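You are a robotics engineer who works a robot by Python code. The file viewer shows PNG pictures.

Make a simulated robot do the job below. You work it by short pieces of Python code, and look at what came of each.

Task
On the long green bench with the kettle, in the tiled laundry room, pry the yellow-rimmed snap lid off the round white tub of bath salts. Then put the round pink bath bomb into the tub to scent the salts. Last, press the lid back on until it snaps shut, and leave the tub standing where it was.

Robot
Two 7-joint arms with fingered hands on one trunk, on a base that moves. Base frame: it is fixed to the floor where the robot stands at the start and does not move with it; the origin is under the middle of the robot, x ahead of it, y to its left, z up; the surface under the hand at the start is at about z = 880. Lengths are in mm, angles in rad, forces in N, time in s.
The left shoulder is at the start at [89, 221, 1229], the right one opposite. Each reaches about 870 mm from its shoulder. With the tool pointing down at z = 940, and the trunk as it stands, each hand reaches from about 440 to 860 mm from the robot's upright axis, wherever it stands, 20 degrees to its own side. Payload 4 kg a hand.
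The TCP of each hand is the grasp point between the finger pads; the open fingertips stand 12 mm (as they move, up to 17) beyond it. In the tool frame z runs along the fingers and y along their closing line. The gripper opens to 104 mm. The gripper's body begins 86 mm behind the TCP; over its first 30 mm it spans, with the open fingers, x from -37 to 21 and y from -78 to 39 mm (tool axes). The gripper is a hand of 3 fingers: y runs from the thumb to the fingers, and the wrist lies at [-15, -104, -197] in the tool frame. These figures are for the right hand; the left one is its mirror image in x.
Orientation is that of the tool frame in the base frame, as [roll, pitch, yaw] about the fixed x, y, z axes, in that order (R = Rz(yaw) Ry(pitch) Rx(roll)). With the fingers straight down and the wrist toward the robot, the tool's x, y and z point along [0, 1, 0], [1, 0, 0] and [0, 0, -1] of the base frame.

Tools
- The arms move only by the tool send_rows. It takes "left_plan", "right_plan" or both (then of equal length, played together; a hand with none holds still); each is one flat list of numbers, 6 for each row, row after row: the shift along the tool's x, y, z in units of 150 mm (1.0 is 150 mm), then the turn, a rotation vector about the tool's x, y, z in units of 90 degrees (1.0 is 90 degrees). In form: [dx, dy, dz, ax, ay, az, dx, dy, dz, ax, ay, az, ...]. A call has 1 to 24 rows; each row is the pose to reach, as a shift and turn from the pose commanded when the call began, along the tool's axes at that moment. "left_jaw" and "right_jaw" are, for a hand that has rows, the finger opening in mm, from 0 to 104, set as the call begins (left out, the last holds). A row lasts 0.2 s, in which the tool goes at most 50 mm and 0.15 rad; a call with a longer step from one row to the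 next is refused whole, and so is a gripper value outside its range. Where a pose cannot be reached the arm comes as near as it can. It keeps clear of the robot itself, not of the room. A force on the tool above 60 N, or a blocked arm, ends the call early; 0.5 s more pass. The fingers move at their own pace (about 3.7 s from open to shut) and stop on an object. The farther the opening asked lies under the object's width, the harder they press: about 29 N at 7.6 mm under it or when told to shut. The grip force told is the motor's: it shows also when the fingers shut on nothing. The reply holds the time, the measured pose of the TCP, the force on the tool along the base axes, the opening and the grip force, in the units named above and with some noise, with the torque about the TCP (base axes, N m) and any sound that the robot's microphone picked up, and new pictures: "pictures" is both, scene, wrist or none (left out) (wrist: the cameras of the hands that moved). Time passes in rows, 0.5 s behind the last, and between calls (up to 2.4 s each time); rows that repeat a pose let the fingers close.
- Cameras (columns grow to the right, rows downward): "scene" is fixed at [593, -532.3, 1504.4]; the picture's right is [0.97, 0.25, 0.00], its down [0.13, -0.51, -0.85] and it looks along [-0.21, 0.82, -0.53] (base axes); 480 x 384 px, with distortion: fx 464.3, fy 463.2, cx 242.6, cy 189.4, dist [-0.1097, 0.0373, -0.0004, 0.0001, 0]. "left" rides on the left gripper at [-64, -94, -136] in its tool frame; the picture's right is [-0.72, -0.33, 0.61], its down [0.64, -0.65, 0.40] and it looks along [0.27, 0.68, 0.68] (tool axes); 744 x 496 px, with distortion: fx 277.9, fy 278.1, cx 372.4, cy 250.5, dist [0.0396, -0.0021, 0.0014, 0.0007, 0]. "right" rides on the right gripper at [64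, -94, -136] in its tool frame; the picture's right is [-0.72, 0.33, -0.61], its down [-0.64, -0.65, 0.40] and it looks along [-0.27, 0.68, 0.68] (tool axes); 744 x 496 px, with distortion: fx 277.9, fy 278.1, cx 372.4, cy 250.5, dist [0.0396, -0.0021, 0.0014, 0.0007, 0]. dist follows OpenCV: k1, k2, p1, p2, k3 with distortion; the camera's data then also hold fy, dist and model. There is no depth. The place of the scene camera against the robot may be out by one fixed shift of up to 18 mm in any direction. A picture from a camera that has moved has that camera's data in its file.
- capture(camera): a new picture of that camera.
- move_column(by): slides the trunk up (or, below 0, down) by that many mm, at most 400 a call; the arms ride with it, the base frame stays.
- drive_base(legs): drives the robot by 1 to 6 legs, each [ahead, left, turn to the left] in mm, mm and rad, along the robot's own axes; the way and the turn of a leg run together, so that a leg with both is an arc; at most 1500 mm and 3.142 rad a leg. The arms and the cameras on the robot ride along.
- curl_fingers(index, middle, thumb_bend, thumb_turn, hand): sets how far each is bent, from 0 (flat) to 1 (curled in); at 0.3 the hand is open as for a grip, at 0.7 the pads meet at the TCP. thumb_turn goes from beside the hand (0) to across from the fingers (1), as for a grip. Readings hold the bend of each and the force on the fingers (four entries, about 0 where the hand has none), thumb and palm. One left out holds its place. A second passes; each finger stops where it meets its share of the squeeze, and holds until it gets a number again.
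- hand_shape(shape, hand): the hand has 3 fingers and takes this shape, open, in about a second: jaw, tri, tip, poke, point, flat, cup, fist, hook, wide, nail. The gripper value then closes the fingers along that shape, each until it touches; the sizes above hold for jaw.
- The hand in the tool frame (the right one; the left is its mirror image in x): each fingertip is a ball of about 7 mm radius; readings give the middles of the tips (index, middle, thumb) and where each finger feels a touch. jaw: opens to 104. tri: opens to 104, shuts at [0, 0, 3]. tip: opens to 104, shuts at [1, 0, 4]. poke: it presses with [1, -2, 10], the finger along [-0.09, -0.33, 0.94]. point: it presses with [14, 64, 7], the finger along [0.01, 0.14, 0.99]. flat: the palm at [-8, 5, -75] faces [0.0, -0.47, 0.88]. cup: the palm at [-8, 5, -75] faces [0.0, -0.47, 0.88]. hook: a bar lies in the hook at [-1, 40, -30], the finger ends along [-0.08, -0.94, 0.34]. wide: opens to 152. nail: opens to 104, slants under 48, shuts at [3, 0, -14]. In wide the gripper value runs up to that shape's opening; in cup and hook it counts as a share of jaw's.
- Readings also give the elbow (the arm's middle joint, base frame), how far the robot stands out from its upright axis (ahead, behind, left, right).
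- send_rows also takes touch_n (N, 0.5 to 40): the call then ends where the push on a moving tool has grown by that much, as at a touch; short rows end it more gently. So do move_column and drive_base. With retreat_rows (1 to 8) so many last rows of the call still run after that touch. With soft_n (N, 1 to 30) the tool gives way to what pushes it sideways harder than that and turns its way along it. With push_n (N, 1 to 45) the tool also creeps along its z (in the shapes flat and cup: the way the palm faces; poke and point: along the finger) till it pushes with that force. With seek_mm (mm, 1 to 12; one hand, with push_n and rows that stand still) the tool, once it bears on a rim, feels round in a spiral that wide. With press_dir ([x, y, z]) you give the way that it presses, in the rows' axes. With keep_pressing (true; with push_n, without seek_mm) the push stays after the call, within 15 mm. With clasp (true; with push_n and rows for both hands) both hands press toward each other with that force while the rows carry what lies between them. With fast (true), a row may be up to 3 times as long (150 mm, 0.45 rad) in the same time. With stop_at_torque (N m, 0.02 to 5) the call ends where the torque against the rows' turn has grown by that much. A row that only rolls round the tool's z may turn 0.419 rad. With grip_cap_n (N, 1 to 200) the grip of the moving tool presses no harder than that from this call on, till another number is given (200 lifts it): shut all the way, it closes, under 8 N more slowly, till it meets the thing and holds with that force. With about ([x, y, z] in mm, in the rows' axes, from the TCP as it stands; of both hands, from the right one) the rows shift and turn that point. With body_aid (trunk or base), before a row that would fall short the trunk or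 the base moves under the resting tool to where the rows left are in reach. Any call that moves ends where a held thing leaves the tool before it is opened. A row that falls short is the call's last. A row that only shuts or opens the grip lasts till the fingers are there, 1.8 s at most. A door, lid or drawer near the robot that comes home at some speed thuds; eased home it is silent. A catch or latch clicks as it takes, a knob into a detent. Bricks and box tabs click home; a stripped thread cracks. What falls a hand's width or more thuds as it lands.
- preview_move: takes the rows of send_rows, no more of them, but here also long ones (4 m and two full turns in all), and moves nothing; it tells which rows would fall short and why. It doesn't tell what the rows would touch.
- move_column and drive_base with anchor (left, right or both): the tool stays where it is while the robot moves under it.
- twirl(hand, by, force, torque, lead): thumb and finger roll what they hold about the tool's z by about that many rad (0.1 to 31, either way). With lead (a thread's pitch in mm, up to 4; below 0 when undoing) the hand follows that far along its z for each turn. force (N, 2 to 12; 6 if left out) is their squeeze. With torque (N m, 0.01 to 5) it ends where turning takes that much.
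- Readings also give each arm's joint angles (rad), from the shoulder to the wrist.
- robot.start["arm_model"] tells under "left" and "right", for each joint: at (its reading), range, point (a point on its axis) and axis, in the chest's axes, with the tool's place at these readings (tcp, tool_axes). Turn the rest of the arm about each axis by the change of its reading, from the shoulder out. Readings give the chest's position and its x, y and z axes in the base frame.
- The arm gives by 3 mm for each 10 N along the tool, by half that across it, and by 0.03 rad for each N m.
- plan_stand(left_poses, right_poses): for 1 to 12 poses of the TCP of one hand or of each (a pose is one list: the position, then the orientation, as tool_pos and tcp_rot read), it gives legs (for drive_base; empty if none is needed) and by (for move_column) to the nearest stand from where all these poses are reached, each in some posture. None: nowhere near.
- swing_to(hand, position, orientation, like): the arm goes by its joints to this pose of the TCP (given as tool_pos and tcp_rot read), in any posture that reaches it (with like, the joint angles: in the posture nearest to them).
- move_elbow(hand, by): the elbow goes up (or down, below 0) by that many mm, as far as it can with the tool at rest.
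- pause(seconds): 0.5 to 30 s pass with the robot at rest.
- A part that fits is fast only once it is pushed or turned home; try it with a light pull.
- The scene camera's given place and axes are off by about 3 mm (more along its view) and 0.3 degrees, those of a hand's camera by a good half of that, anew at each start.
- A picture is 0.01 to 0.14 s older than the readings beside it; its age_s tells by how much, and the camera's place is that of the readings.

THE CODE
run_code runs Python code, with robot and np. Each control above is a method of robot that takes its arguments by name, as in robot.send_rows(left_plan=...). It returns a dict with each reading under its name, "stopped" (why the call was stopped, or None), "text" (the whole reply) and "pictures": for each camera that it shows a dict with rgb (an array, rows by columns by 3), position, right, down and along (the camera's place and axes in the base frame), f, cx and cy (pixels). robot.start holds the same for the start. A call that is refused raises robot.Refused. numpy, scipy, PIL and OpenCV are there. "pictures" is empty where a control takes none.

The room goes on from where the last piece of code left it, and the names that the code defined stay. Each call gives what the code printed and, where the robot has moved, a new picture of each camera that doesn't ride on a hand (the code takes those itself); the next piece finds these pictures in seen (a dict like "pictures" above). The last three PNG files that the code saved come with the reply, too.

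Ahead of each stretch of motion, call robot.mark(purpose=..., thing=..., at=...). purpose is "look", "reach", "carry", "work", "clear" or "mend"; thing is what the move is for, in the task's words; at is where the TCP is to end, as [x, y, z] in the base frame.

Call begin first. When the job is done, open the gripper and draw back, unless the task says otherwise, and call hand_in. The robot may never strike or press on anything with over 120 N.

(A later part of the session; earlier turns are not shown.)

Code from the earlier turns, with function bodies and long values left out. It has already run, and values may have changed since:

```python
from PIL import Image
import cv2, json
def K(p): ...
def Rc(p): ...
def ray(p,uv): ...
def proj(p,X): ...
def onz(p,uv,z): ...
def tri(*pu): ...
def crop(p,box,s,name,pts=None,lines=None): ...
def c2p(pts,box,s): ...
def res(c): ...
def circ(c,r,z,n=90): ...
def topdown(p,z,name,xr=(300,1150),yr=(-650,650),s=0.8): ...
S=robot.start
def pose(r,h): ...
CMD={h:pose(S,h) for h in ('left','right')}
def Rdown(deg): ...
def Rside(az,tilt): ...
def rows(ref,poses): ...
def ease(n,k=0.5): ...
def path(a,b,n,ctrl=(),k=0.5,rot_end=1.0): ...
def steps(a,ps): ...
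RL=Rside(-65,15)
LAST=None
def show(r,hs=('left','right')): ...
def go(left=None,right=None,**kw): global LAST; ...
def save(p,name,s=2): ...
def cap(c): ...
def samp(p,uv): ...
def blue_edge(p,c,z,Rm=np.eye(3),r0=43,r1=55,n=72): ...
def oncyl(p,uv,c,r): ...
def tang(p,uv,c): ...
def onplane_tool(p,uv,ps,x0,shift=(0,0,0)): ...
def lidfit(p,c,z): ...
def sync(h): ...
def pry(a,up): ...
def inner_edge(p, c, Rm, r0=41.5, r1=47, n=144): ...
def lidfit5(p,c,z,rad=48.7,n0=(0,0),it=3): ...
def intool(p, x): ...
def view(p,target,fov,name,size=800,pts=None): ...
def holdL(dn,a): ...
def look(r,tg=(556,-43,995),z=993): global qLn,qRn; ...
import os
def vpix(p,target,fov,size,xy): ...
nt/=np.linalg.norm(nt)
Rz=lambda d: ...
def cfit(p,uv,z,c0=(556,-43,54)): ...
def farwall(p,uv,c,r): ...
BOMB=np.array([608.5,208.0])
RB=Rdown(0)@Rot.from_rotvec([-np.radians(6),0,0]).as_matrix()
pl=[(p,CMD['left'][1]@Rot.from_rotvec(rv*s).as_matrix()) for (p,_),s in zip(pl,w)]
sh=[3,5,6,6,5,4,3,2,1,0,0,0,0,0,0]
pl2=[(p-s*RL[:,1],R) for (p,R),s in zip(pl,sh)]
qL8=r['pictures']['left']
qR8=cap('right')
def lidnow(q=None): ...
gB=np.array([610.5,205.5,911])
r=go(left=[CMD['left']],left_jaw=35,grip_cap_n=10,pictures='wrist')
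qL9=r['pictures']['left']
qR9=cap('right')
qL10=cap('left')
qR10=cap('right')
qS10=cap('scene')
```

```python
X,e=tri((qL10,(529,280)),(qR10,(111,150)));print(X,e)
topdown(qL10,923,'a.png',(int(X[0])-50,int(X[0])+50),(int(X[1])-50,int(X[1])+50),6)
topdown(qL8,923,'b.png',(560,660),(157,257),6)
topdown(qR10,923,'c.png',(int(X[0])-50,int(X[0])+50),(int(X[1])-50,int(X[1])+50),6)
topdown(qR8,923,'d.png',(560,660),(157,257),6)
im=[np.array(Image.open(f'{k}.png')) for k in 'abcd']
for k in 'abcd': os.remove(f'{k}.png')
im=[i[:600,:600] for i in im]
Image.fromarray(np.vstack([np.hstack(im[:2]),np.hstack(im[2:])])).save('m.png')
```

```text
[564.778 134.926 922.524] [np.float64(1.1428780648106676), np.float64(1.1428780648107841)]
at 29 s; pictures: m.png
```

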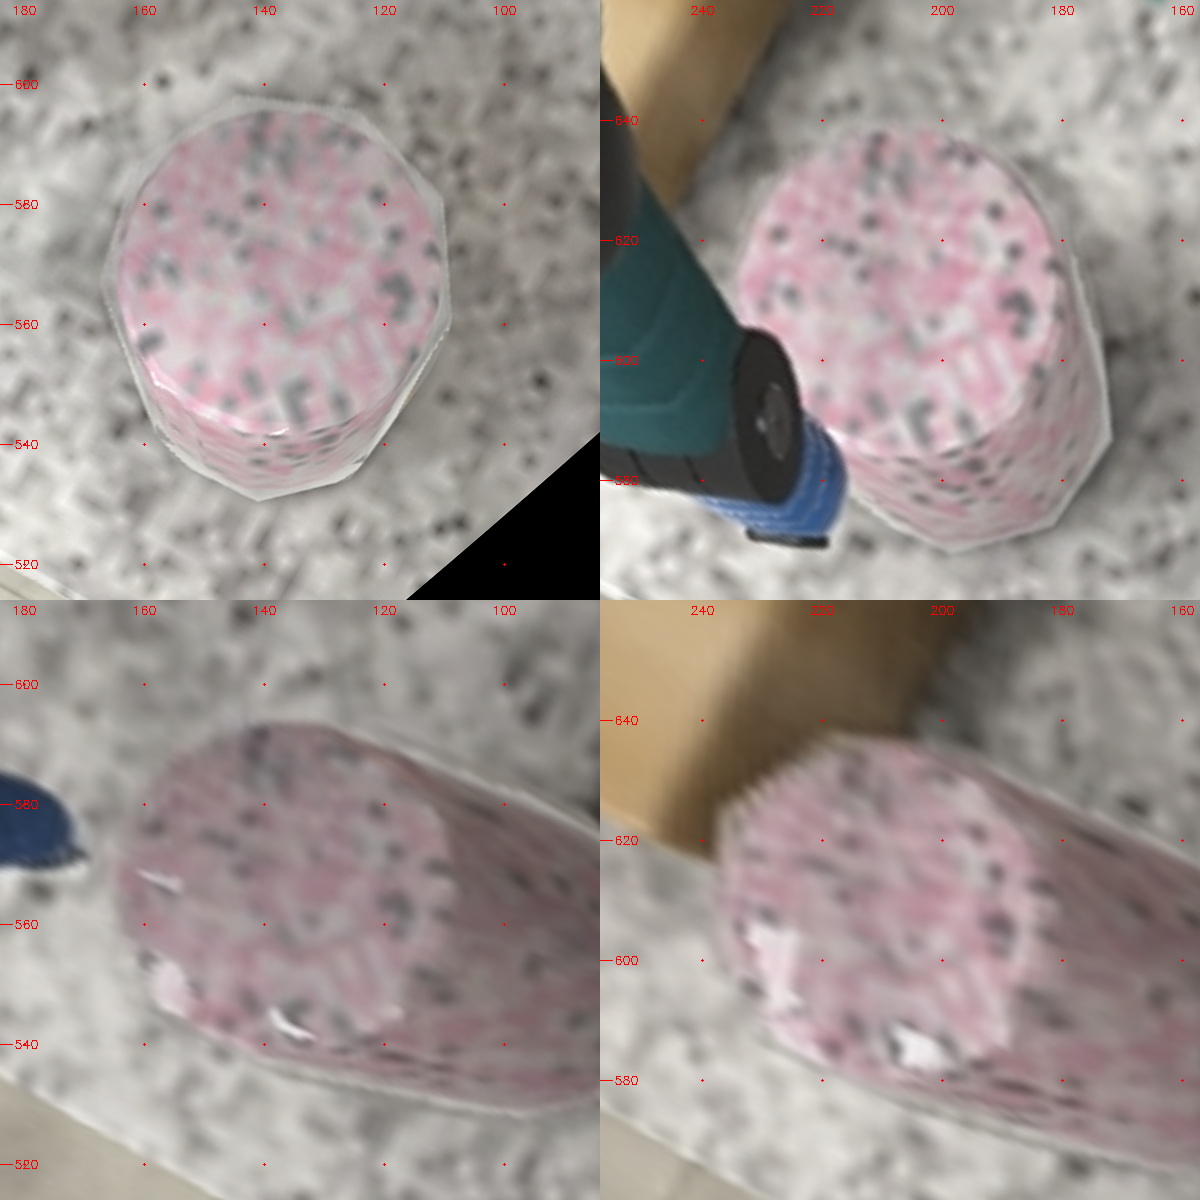

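```python
sync('left')
BOMB=np.array([568,137.3]); gB=np.array([568.5,136.3,910])
robot.mark(purpose='mend',thing='round pink bath bomb, at its new place',at=[float(v) for v in gB])
RB2=Rz(-8)@RB
r=go(left=path(CMD['left'],(gB,RB2),9,ctrl=[[578,202,914]],k=0.9),left_jaw=80,pictures='wrist')
qL9=r['pictures']['left'];qR9=cap('right');lidnow(qR9)
save(qL9,'left.png');view(qR9,[568,137,925],170,'a.png',900);view(qL9,[568,137,915],150,'b.png',900,circ(BOMB,27,923,36))
```

```text
t 31.5 stopped None
  left [568.8, 135.5, 911.3] [3.038, 0.003, 1.431] F [-0.2, 0.3, 0.6] T [0.01, -0.01, -0.01] w 78.9 g 0.1
     tips [[-5.8, 46.4, 3.5], [10.2, 47.8, 3.5], [-0.6, -47.9, 2.8]] ff [0.1, 0.0, 0.0, 0.1, 0.0, 0.0] q [0.609, 0.84, -0.749, 2.033, 0.464, -1.286, 0.927] elb [264.3, 429.5, 1052.6]
  right [557.3, -197.8, 1057.6] [3.118, -0.292, 1.883] F [-1.1, 0.4, -0.1] T [0.02, -0.01, 0.01] w 109.7 g 9.5
     tips [[6.8, 61.3, 1.3], [-11.3, 60.9, 2.9], [0.1, -64.8, -0.6]] ff [7.0, 6.1, 0.0, 0.0, 13.2, 0.1] q [0.843, 1.354, -0.709, 2.011, -1.709, 0.96, -2.505] elb [232.5, -506.6, 1207.3]
   right_touch [[6.0, 56.2, 3.3], [-10.8, 56.5, 3.8], [-0.3, -59.9, -3.3]]
   left joints allow a turn about the tool's z of [3.84, -1.047]
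lid (array([ 554.169, -201.542, 1057.216,    0.004,    0.007]), 83, 0.03) (array([-1.3, -2.3, -2.9]), array([ 0.295,  0.027, -0.955]))
at 32 s; pictures: scene, left.png, a.png, b.png
```

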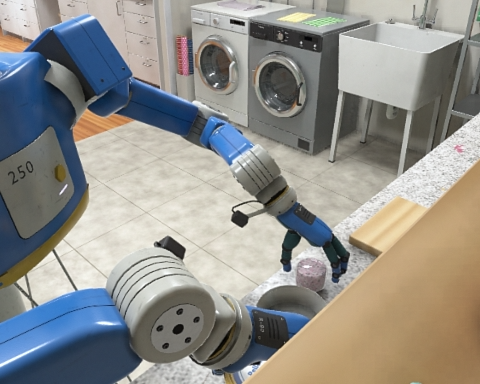

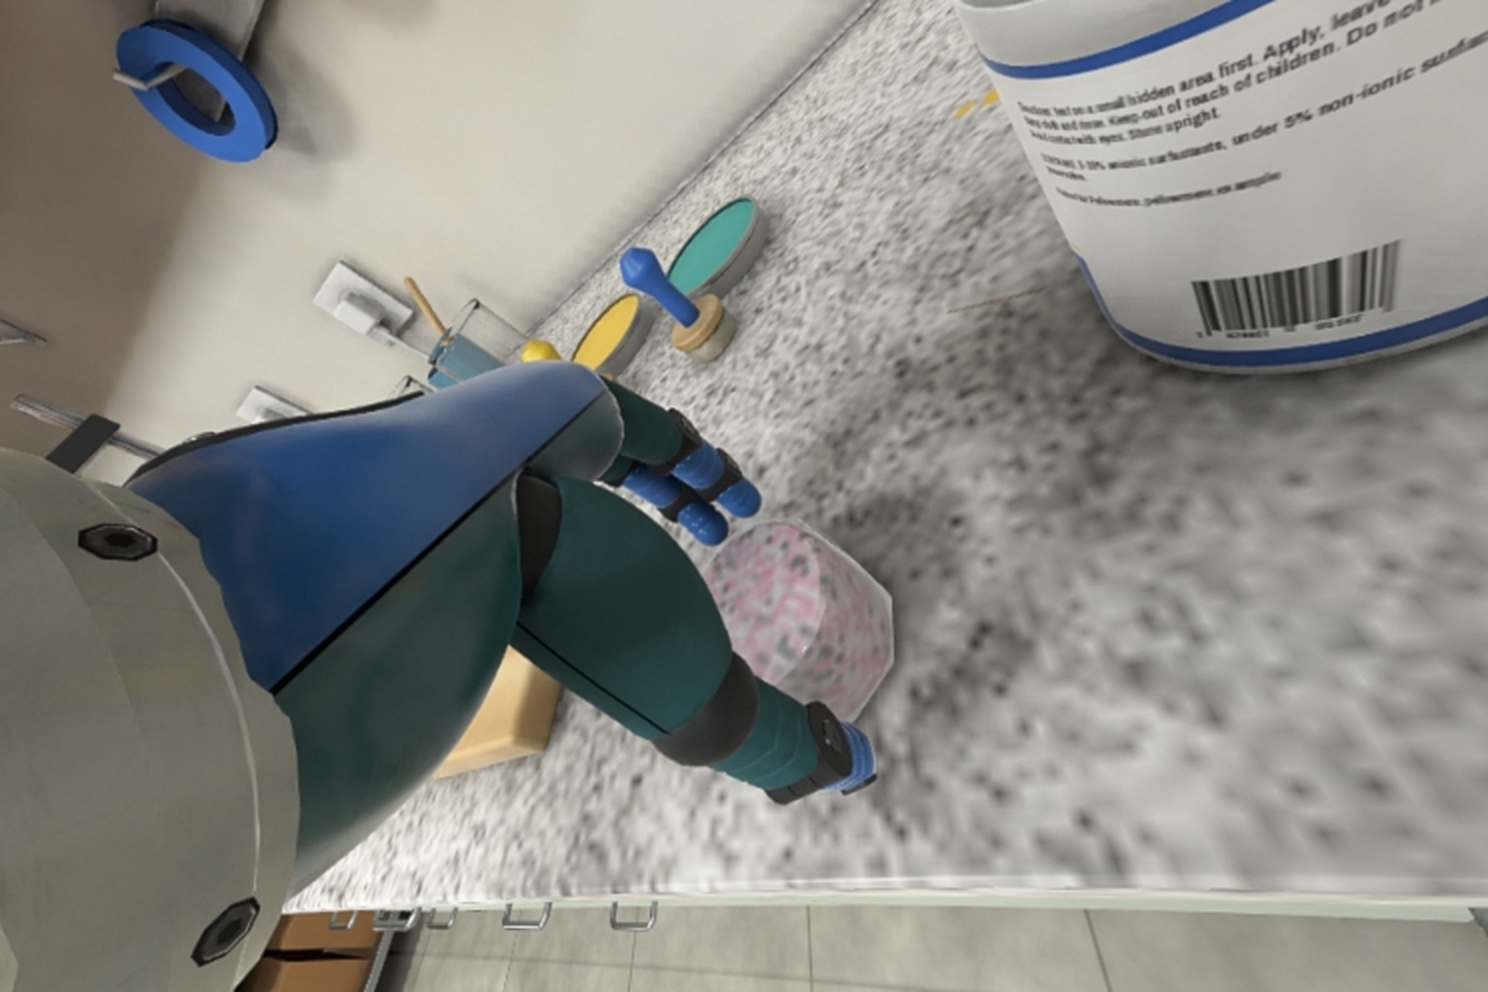

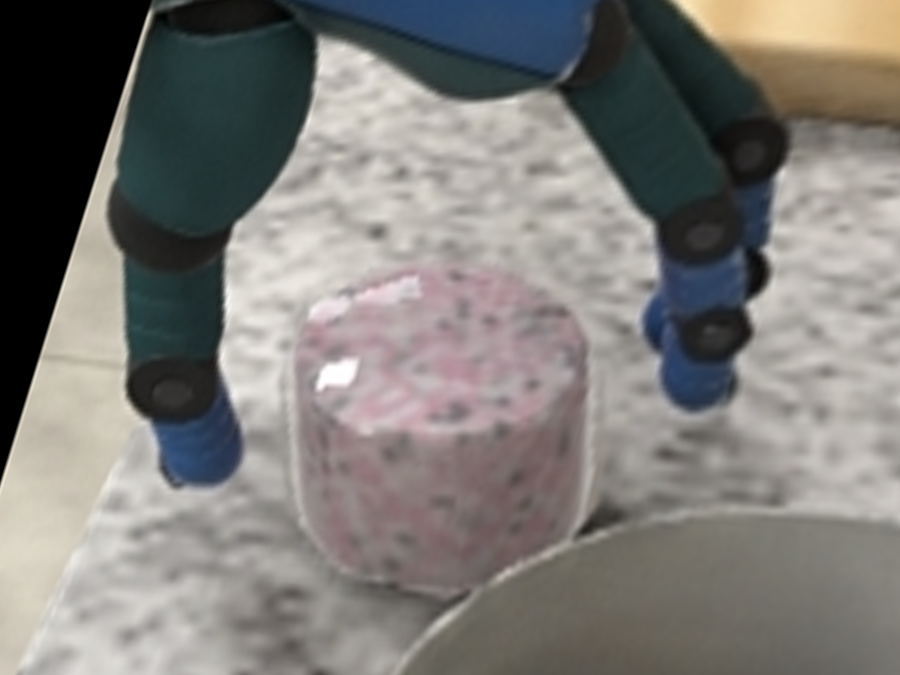

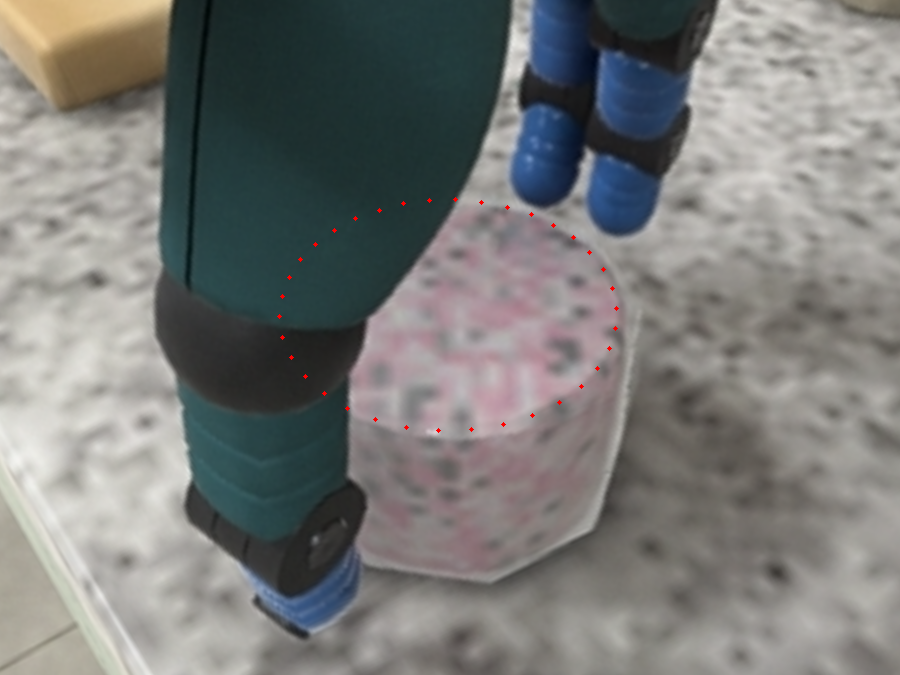

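```python
robot.mark(purpose='reach',thing='round pink bath bomb',at=[float(v) for v in gB])
r=go(left=[CMD['left']],left_jaw=40,grip_cap_n=10,pictures='wrist')
qL11=r['pictures']['left'];qR11=cap('right');lidnow(qR11)
view(qR11,[568,137,925],170,'a.png',900);view(qL11,[568,137,915],150,'b.png',900,np.vstack([circ(BOMB,27,923,36),circ(BOMB,27,886,36)]))
```

```text
t 32.9 stopped None
  left [568.9, 135.9, 911.2] [3.038, 0.003, 1.431] F [-0.3, 0.2, 0.1] T [0.01, 0.02, -0.02] w 47.3 g 9.8
     tips [[-6.2, 29.7, 4.1], [11.7, 29.4, 4.6], [0.4, -34.2, 3.2]] ff [5.7, 3.9, 0.0, 0.0, 8.9, 0.1] q [0.609, 0.84, -0.749, 2.032, 0.464, -1.286, 0.927] elb [264.1, 429.1, 1055.5]
  right [557.3, -197.8, 1057.6] [3.118, -0.292, 1.883] F [0.2, -0.1, 0.1] T [0.0, 0.0, 0.04] w 109.7 g 9.2
     tips [[6.8, 61.3, 1.3], [-11.3, 60.9, 2.9], [0.1, -64.8, -0.6]] ff [6.9, 6.1, 0.1, 0.0, 13.3, 0.1] q [0.843, 1.356, -0.709, 2.011, -1.709, 0.96, -2.505] elb [232.5, -506.6, 1207.3]
   left_mean force [0.3, -0.13, -0.17]
   left_touch [[-4.4, 25.8, 3.9], [10.0, 25.2, 3.9], [1.1, -29.6, 4.2]]
   right_mean force [0.01, -0.19, -0.26]
   right_touch [[6.1, 56.0, 2.6], [-10.4, 56.1, 3.8], [0.2, -60.1, -3.2]]
   left joints allow a turn about the tool's z of [3.84, -1.047]
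lid (array([ 554.2  , -201.641, 1057.14 ,    0.003,    0.006]), 83, 0.02) (array([-1.3, -2.3, -2.8]), array([ 0.295,  0.026, -0.955]))
at 33 s; pictures: scene, a.png, b.png
```

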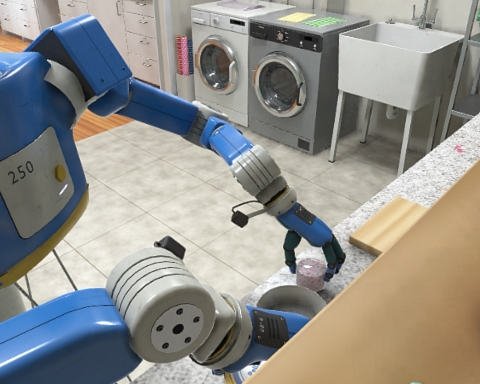

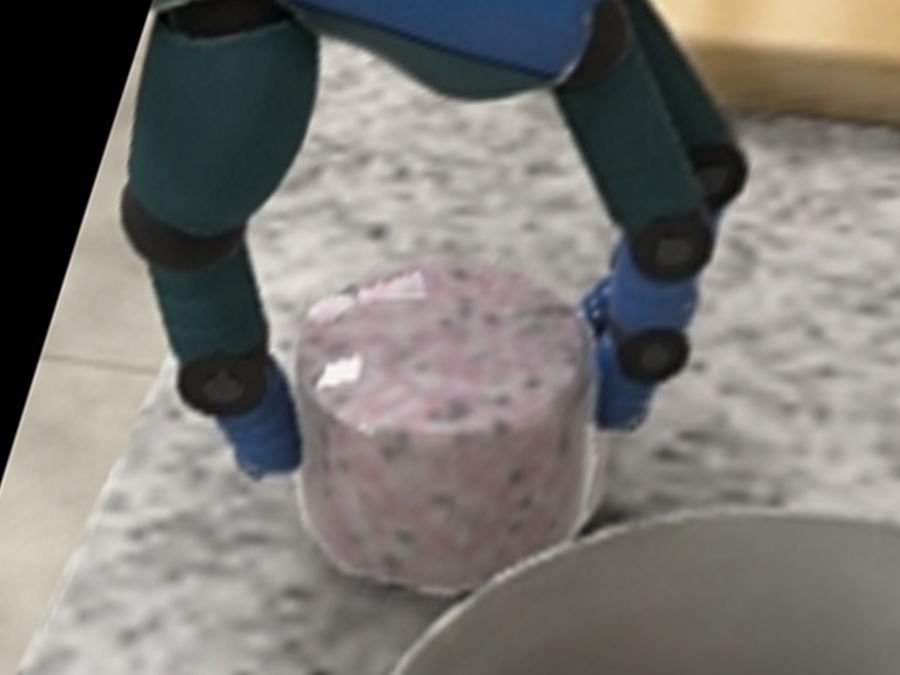

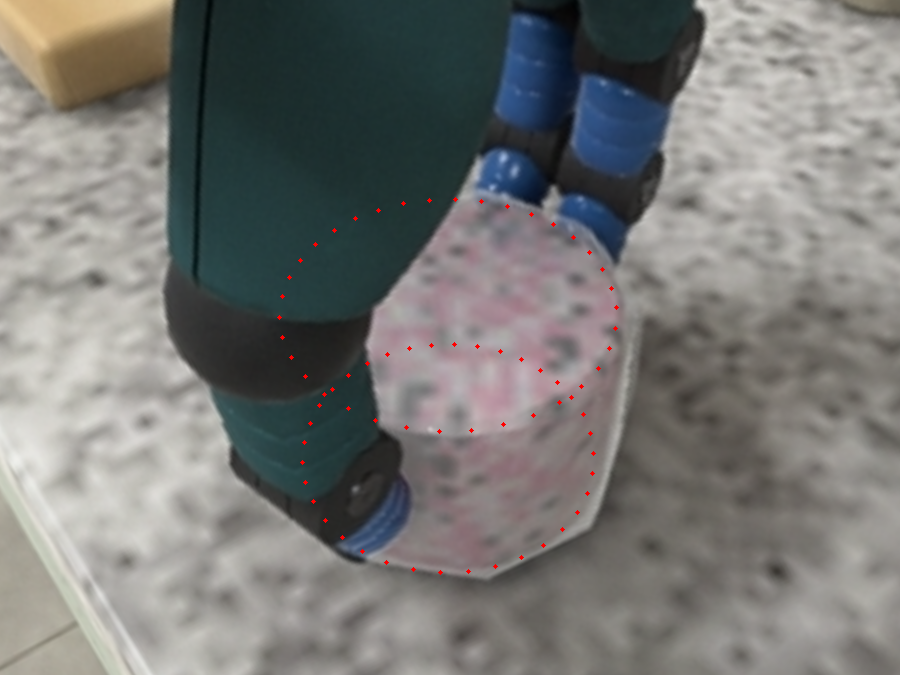

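```python
print(qR11['position'])
sync('left'); GB=CMD['left']
RB3=Rz(-20)@RB; over=np.array([558,-44,1030.])
pl=path(CMD['left'],(over,RB3),14,ctrl=[[568,136,1060],[558,-20,1085]],k=0.8)
print([p.round().tolist() for p,_ in pl],steps(CMD['left'],pl))
robot.mark(purpose='carry',thing='round pink bath bomb, into the tub',at=[558,-44,980])
r=go(left=pl,pictures='wrist')
qL12=r['pictures']['left'];qR12=cap('right');lidnow(qR12)
p,R=pose(r,'left'); bc=p+R@GB[1].T@(np.array([*BOMB,923])-GB[0]); print(bc)
pts=np.vstack([circ(bc,27,bc[2],36),circ(bc,27,bc[2]-37,36),circ((556,-42),54,991,60)])
view(qR12,[556,-43,1000],200,'a.png',900,pts);view(qL12,[556,-43,1000],200,'b.png',900,pts)
```

```text
[ 456.9 -206.6 1202.1]
[[569.0, 136.0, 918.0], [569.0, 135.0, 931.0], [568.0, 132.0, 949.0], [568.0, 126.0, 970.0], [567.0, 116.0, 993.0], [566.0, 100.0, 1014.0], [565.0, 80.0, 1033.0], [563.0, 56.0, 1047.0], [562.0, 31.0, 1055.0], [560.0, 6.0, 1057.0], [559.0, -15.0, 1053.0], [558.0, -31.0, 1045.0], [558.0, -40.0, 1036.0], [558.0, -44.0, 1030.0]] (np.float64(27.616681360206275), 0.020807191753038936)
t 36.2 stopped None
  left [558.0, -43.9, 1031.5] [3.032, 0.003, 1.222] F [0.0, 0.1, -0.3] T [-0.02, -0.03, -0.03] w 46.3 g 9.7
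     tips [[-6.2, 29.7, 4.1], [11.0, 29.6, 4.0], [0.3, -35.4, 2.9]] ff [5.7, 4.3, 0.0, 0.1, 9.5, 0.0] q [1.044, 0.51, -0.848, 1.941, 0.604, -1.548, 0.953] elb [370.1, 304.5, 1100.5]
  right [556.2, -199.2, 1055.9] [3.119, -0.293, 1.883] F [-0.3, 0.6, -0.4] T [0.01, 0.0, -0.02] w 110.4 g 8.8
     tips [[6.8, 61.3, 1.3], [-10.5, 60.7, 3.1], [0.4, -65.3, -1.1]] ff [7.4, 6.0, 0.0, 0.0, 13.5, 0.0] q [0.845, 1.356, -0.709, 2.011, -1.709, 0.962, -2.503] elb [232.5, -506.6, 1207.3]
   left_touch [[-5.2, 23.8, 4.0], [9.5, 24.4, 4.0], [1.2, -29.5, 3.3]]
   right_touch [[5.3, 56.0, 2.3], [-10.1, 56.2, 3.3], [1.1, -59.0, -2.1]]
   left joints allow a turn about the tool's z of [3.665, -2.094]
lid (array([ 553.271, -201.998, 1056.852,   -0.007,    0.049]), 84, 0.03) (array([-0.6, -2. , -3.4]), array([ 0.337,  0.029, -0.942]))
[ 557.344  -42.32  1043.293]
at 36 s; pictures: scene, a.png, b.png
```

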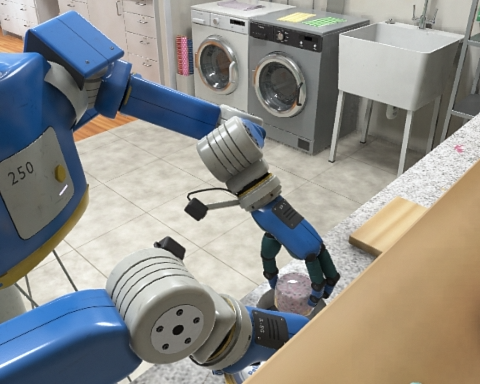

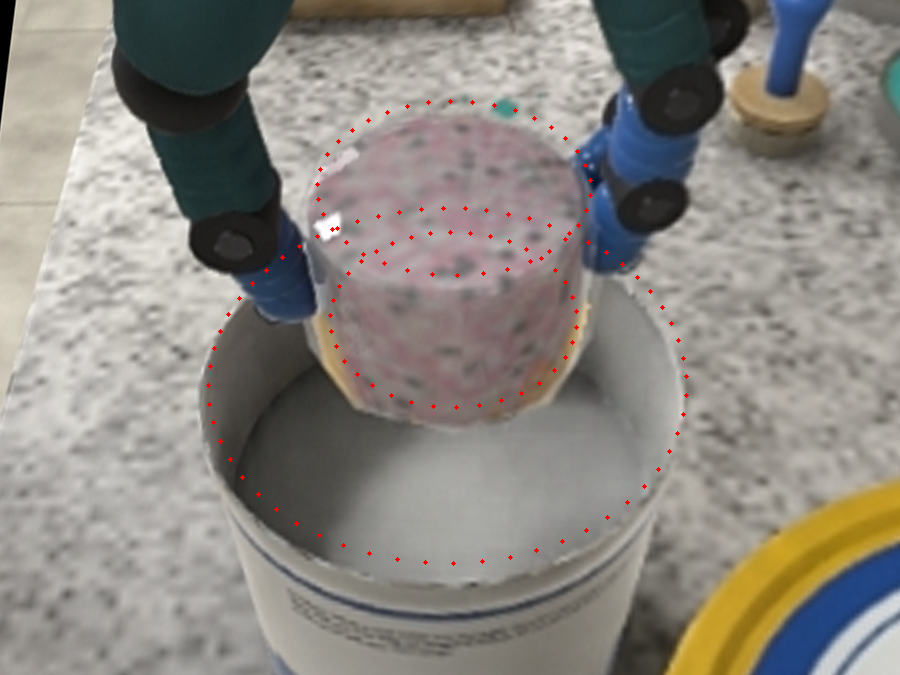

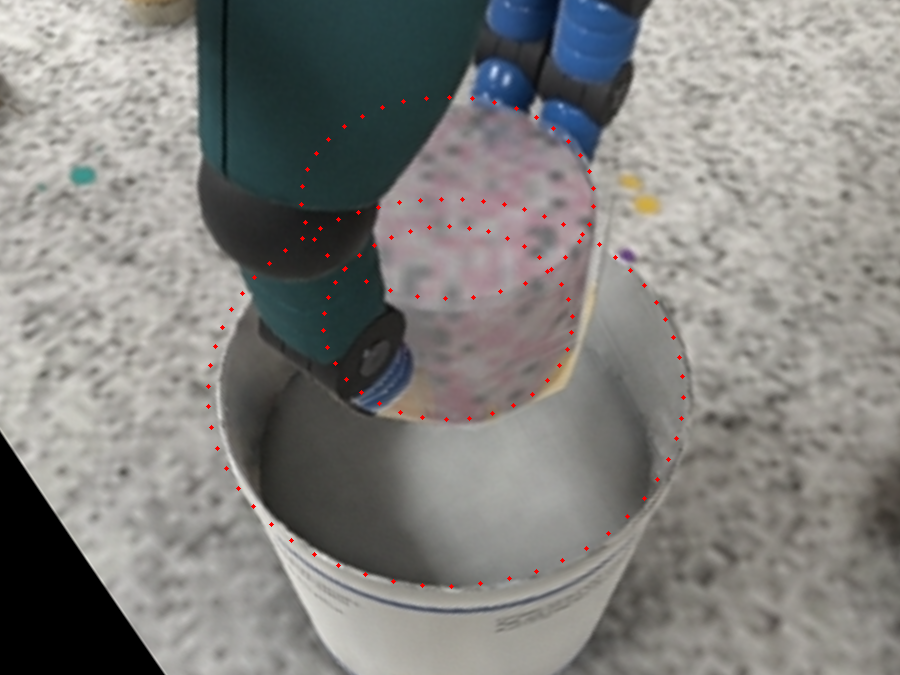

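```python
sync('left'); p,R=CMD['left']
pl=[(p+np.array([0.5*min(1,i/4),-1.5*min(1,i/4),-5.0*i]),R) for i in range(1,14)]
r=go(left=pl,touch_n=2.5,pictures='wrist')
qL13=r['pictures']['left'];qR13=cap('right');lidnow(qR13)
p,R=pose(r,'left'); bc=p+R@GB[1].T@(np.array([*BOMB,923])-GB[0]); print(bc)
pts=np.vstack([circ(bc,27,bc[2],36),circ(bc,27,bc[2]-37,36),circ((556,-42),54,991,60)])
view(qR13,[556,-43,985],170,'a.png',1000);view(qL13,[556,-43,985],170,'b.png',1000,pts)
```

```text
t 39.3 stopped stopped in row 13 (left hand): the force on the tool changed by as much as was asked; the commanded pose now lies on the row's line, as far along as the tool got
  left [557.0, -45.8, 975.4] [3.034, 0.003, 1.22] F [-0.4, -0.4, -2.5] T [0.0, -0.02, 0.03] w 45.8 g 10.0
     tips [[-6.2, 29.7, 4.1], [11.0, 29.6, 4.0], [0.4, -34.2, 2.5]] ff [5.7, 8.6, 0.0, 0.1, 13.8, 0.1] q [0.955, 0.496, -0.918, 1.915, 0.501, -1.459, 0.963] elb [359.3, 307.1, 1074.1]
  right [556.2, -199.2, 1055.7] [3.119, -0.293, 1.883] F [0.2, -0.3, -1.1] T [0.0, -0.01, 0.01] w 109.4 g 8.7
     tips [[6.8, 61.3, 1.3], [-10.5, 62.5, 3.1], [-1.0, -64.4, -1.5]] ff [7.7, 5.7, 0.1, 0.1, 13.7, 0.1] q [0.845, 1.356, -0.709, 2.011, -1.709, 0.962, -2.503] elb [232.5, -506.6, 1207.3]
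   left_touch [[-5.5, 24.2, 3.7], [9.9, 25.1, 3.6], [0.6, -28.7, 4.0]]
   right_touch [[6.2, 57.3, 2.8], [-10.0, 56.7, 2.9], [-0.1, -58.8, -3.1]]
   left joints allow a turn about the tool's z of [3.665, -0.873]
   stopped in row 13 (left hand) the force on the tool changed by as much as was asked; the commanded pose now lies on the row's line, as far along as the tool got
lid (array([ 553.799, -202.012, 1056.566,    0.005,    0.017]), 84, 0.02) (array([-0.7, -1.5, -3.2]), array([ 0.305,  0.031, -0.952]))
[556.369 -44.226 987.196]
at 39 s; pictures: scene, a.png, b.png
```

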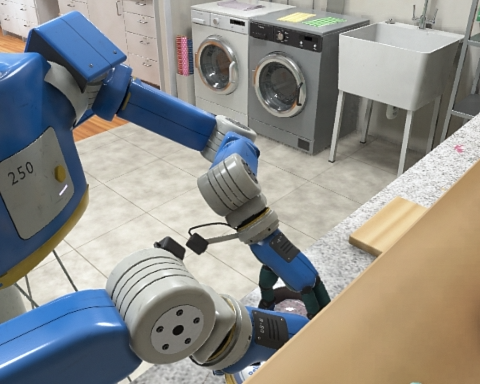

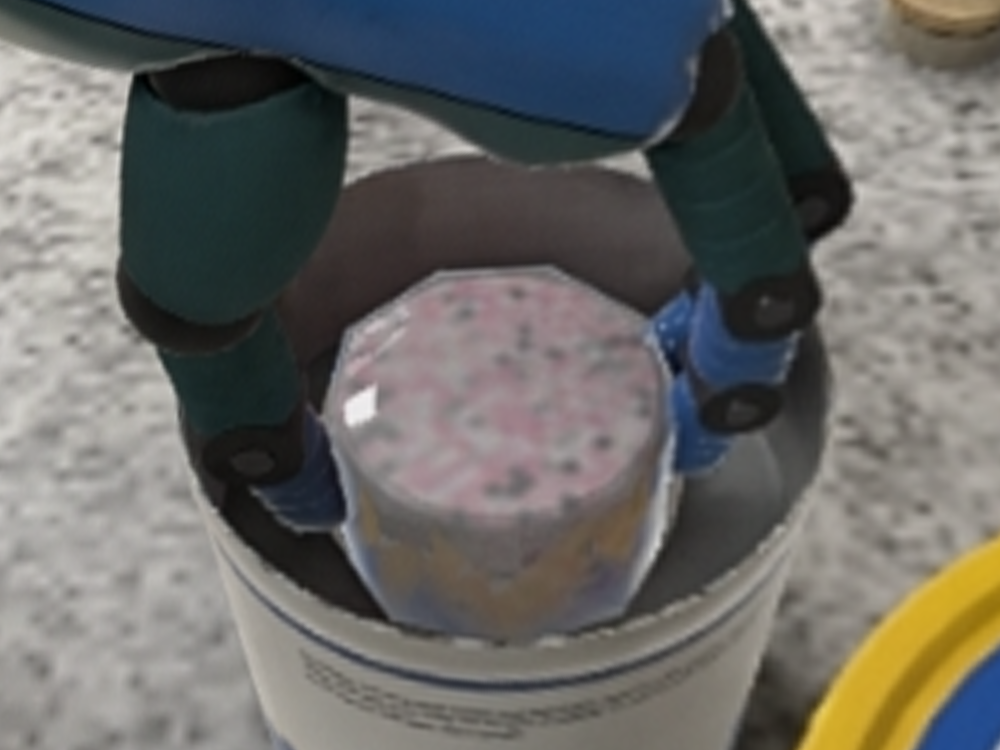

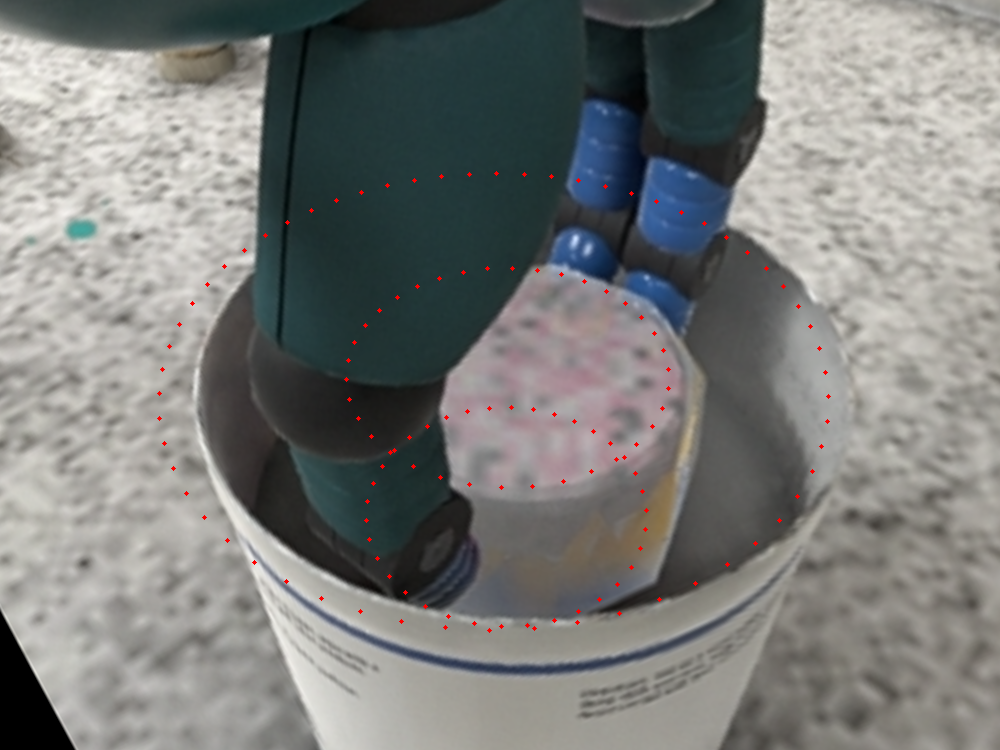

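```python
tg=[556,-43,985]
rimR=[vpix(qR13,tg,170,1000,xy) for xy in ((180,425),(205,495),(270,570),(380,622),(500,638),(620,620),(730,565),(805,480),(833,390),(820,320),(640,180),(450,156),(360,178))]
rimL=[vpix(qL13,tg,170,1000,xy) for xy in ((250,270),(210,330),(195,395),(220,480),(290,555),(400,605),(520,622),(650,606),(760,555),(830,480),(852,400),(830,320),(770,250),(735,227))]
for z in (988,990,992,994): print(z,cfit(qR13,rimR,z),cfit(qL13,rimL,z))
print(tri((qR13,vpix(qR13,tg,170,1000,(505,485))),(qL13,vpix(qL13,tg,170,1000,(625,420)))))
print(tri((qR13,vpix(qR13,tg,170,1000,(602,441))),(qL13,vpix(qL13,tg,170,1000,(636,352)))))
print('bench',tri((qR11,vpix(qR11,[568,137,925],170,900,(532,383))),(qL11,vpix(qL11,[568,137,915],150,900,(575,280)))))
def enh(name):
    im=np.array(Image.open(name)); g=cv2.cvtColor(im,cv2.COLOR_RGB2LAB); g[...,0]=cv2.createCLAHE(4,(4,4)).apply(g[...,0]); Image.fromarray(cv2.cvtColor(g,cv2.COLOR_LAB2RGB)).save(name)
view(qL13,[556,-60,965],100,'a.png',1000);enh('a.png');view(qR10,[556,-43,975],140,'b.png',1000);enh('b.png')
```

```text
988 (array([556.2, -43.7,  54.3]), 0.65) (array([561. , -45.9,  54.8]), 0.21)
990 (array([555.2, -45.3,  53.8]), 0.64) (array([558.8, -46.3,  53.8]), 0.21)
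992 (array([554.3, -46.8,  53.3]), 0.64) (array([556.5, -46.7,  52.9]), 0.2)
994 (array([553.3, -48.3,  52.8]), 0.63) (array([554.3, -47.1,  51.9]), 0.2)
(array([543.257, -65.986, 990.227]), [np.float64(1.2184328298102054), np.float64(1.2184328298100435)])
(array([561.825, -65.541, 988.413]), [np.float64(0.8652887904816271), np.float64(0.8652887904818021)])
bench (array([578.289, 119.377, 925.252]), [np.float64(0.2347151355250938), np.float64(0.23471513552520848)])
at 39 s; pictures: a.png, b.png
```

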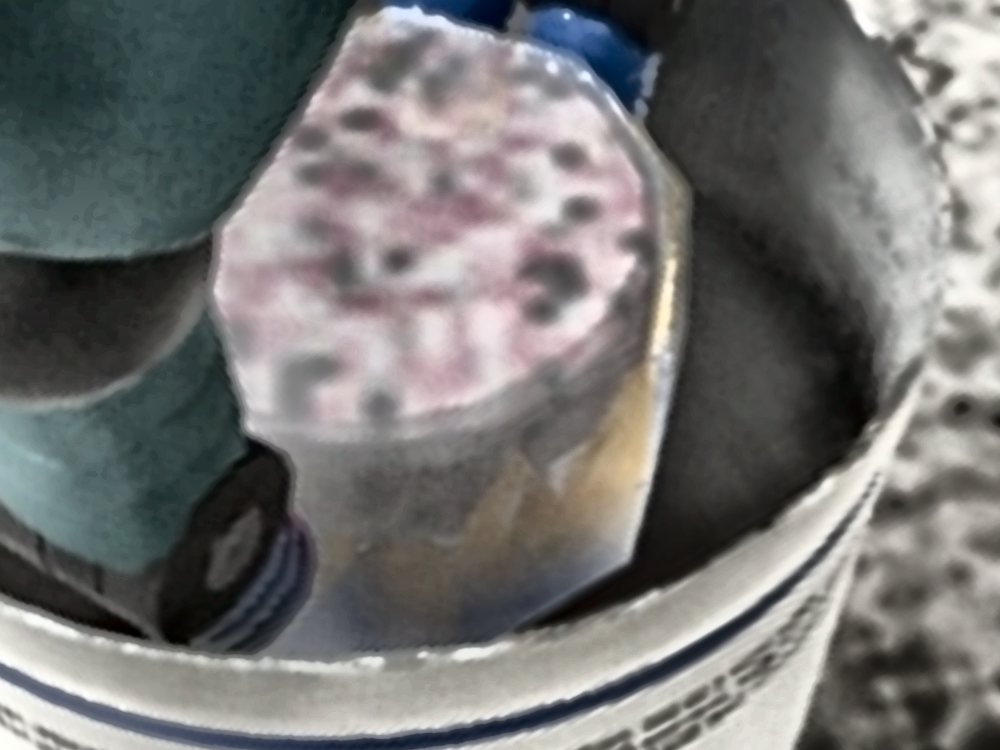

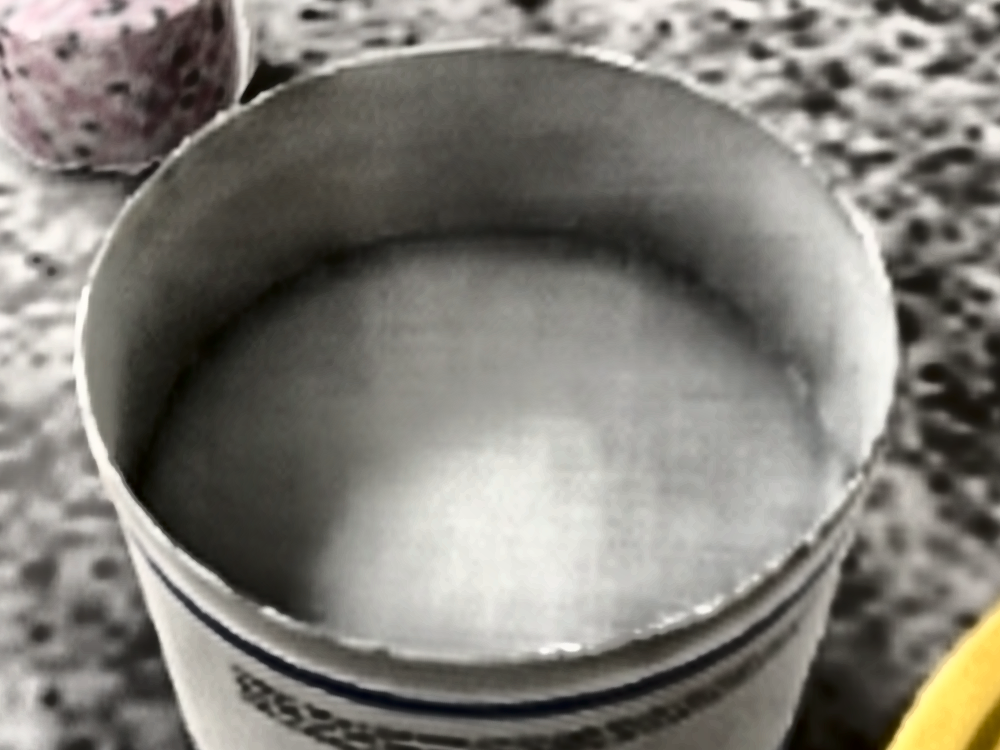

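```python
sync('left'); p,R=CMD['left']
robot.mark(purpose='clear',thing='round pink bath bomb, let go in the tub',at=[557,-46,1030])
r=go(left=[(p+[0,0,2.5],R),(p+[0,0,5.5],R)],pictures='wrist')
qL14=r['pictures']['left'];qR14=cap('right')
view(qR14,[556,-43,965],210,'a.png',1000);view(qR13,[556,-43,965],210,'b.png',1000)
```

```text
t 40.5 stopped None
  left [558.4, -46.7, 980.8] [3.036, 0.004, 1.222] F [0.5, -0.3, -1.2] T [-0.02, 0.05, 0.0] w 46.2 g 9.9
     tips [[-6.2, 29.7, 4.1], [11.0, 29.6, 4.0], [-0.7, -35.0, 3.0]] ff [5.5, 4.2, 0.0, 0.1, 9.2, 0.0] q [0.962, 0.497, -0.909, 1.915, 0.511, -1.468, 0.96] elb [358.5, 309.8, 1078.1]
  right [556.3, -199.2, 1055.8] [3.119, -0.293, 1.883] F [0.1, 0.3, 0.4] T [0.0, 0.03, -0.02] w 109.7 g 8.8
     tips [[7.0, 62.2, 1.0], [-10.5, 62.0, 3.6], [0.8, -64.1, -1.7]] ff [5.7, 7.1, 0.0, 0.1, 12.9, 0.1] q [0.845, 1.356, -0.709, 2.011, -1.709, 0.962, -2.503] elb [232.5, -506.6, 1207.3]
   left_touch [[-5.5, 24.0, 4.5], [10.4, 25.0, 4.2], [0.7, -28.7, 3.7]]
   right_touch [[7.1, 57.2, 1.6], [-10.9, 57.8, 2.1], [-0.3, -57.7, -2.5]]
   left joints allow a turn about the tool's z of [3.665, -2.094]
at 40 s; pictures: scene, a.png, b.png
```

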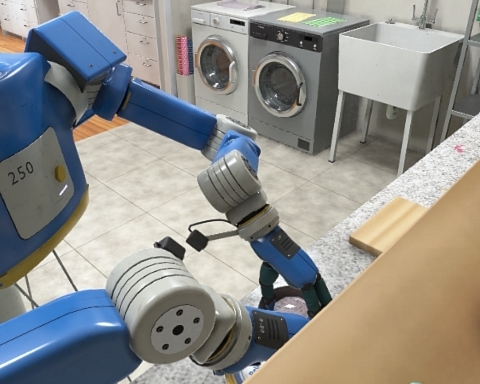

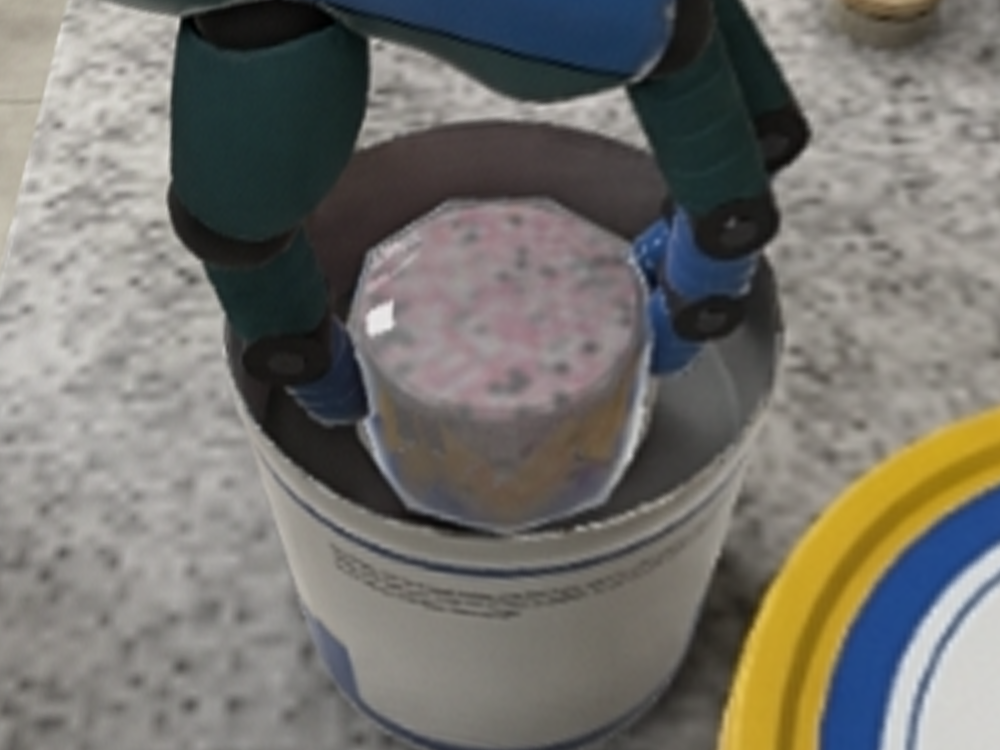

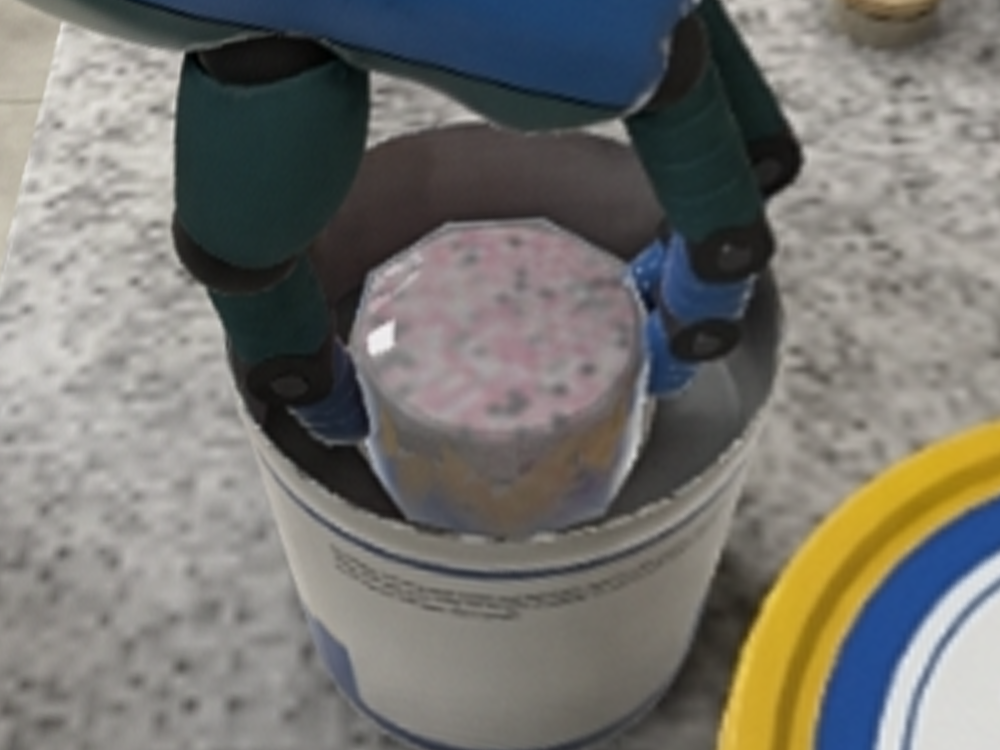

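```python
lidnow(qR14)
p,R=CMD['left']
r=go(left=[(p+[0,0,d],R) for d in (1,2.5,5,9,15,22)],left_jaw=56,pictures='wrist')
qL15=r['pictures']['left'];qR15=cap('right');lidnow(qR15)
view(qR15,[556,-43,965],210,'a.png',1000);view(qL15,[556,-43,985],170,'b.png',1000)
```

```text
lid (array([ 554.195, -201.897, 1056.941,    0.011,   -0.026]), 84, 0.03) (array([-0.6, -1.1, -3.6]), array([ 0.264,  0.023, -0.965]))
t 42.1 stopped None
  left [557.5, -44.0, 1003.0] [3.036, 0.004, 1.222] F [-0.3, -0.1, -0.5] T [0.01, -0.03, 0.01] w 56.6 g 0.0
     tips [[-6.2, 34.7, 5.0], [11.5, 34.8, 4.6], [-0.5, -37.2, 3.1]] ff [0.0, 0.1, 0.0, 0.0, 0.1, 0.0] q [0.993, 0.499, -0.878, 1.93, 0.548, -1.51, 0.953] elb [360.9, 306.4, 1087.6]
  right [556.1, -199.1, 1055.9] [3.119, -0.293, 1.883] F [-0.6, -0.5, -0.1] T [0.01, -0.01, 0.0] w 109.7 g 9.0
     tips [[7.0, 62.2, 1.0], [-10.5, 62.0, 3.6], [0.8, -64.1, -1.7]] ff [5.6, 7.1, 0.1, 0.0, 12.9, 0.0] q [0.845, 1.356, -0.709, 2.011, -1.709, 0.962, -2.503] elb [232.5, -506.6, 1207.3]
   right_touch [[6.5, 56.9, 1.8], [-11.8, 56.4, 2.8], [0.0, -58.0, -1.6]]
   left joints allow a turn about the tool's z of [3.665, -2.094]
lid (array([ 554.079, -201.827, 1057.02 ,    0.012,   -0.026]), 84, 0.03) (array([-0.6, -1.1, -3.7]), array([ 0.263,  0.024, -0.965]))
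at 42 s; pictures: scene, a.png, b.png
```

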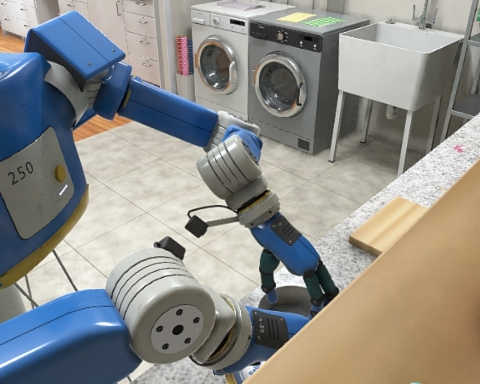

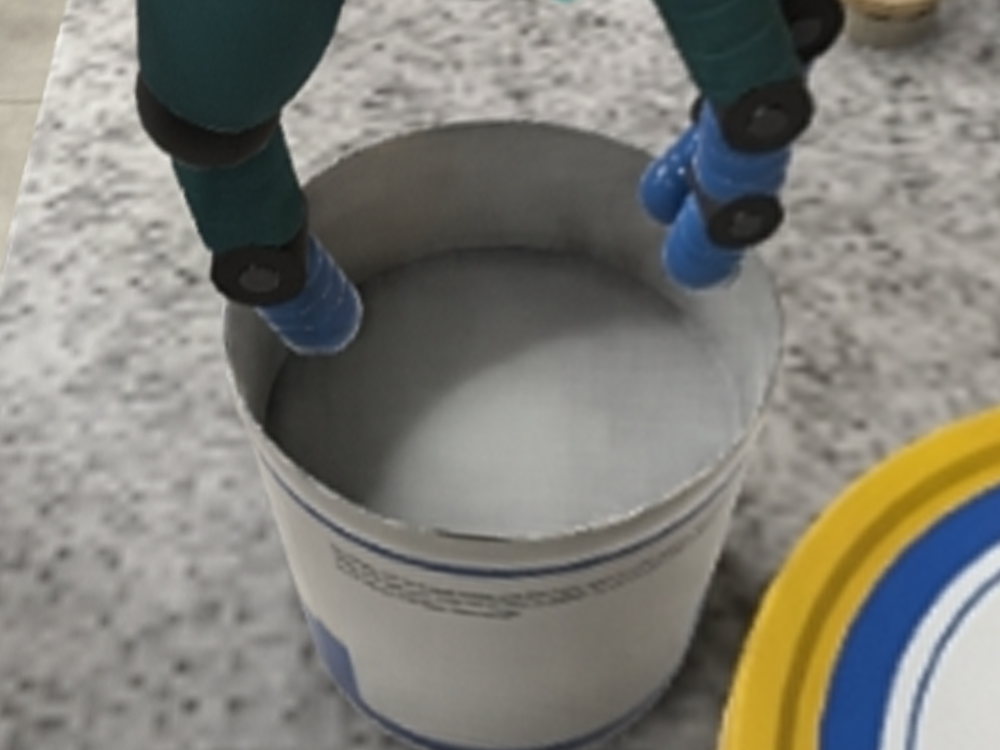

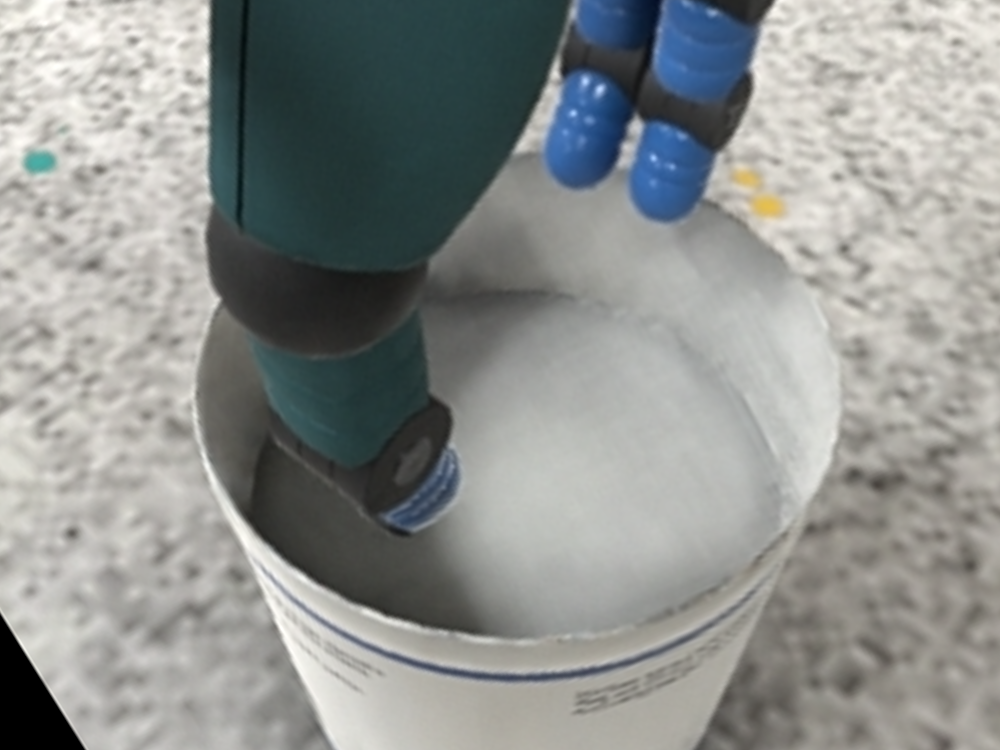

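```python
save(qL15,'left.png');save(qR15,'right.png')
print([k for k in LAST if k not in S])
def rim_edge(p,c,z,rad=54,w=4,n=120):
    out=[]
    for a in np.linspace(0,2*np.pi,n,endpoint=False):
        rs=np.linspace(rad-w,rad+w,41); uv=proj(p,np.c_[c[0]+rs*np.cos(a),c[1]+rs*np.sin(a),0*rs+z]); out.append(samp(p,uv))
    return np.array(out)
topdown(qR15,990.5,'a.png',(485,625),(-115,25),6)
```

```text
['right_touch', "left joints allow a turn about the tool's z of"]
at 42 s; pictures: left.png, right.png, a.png
```

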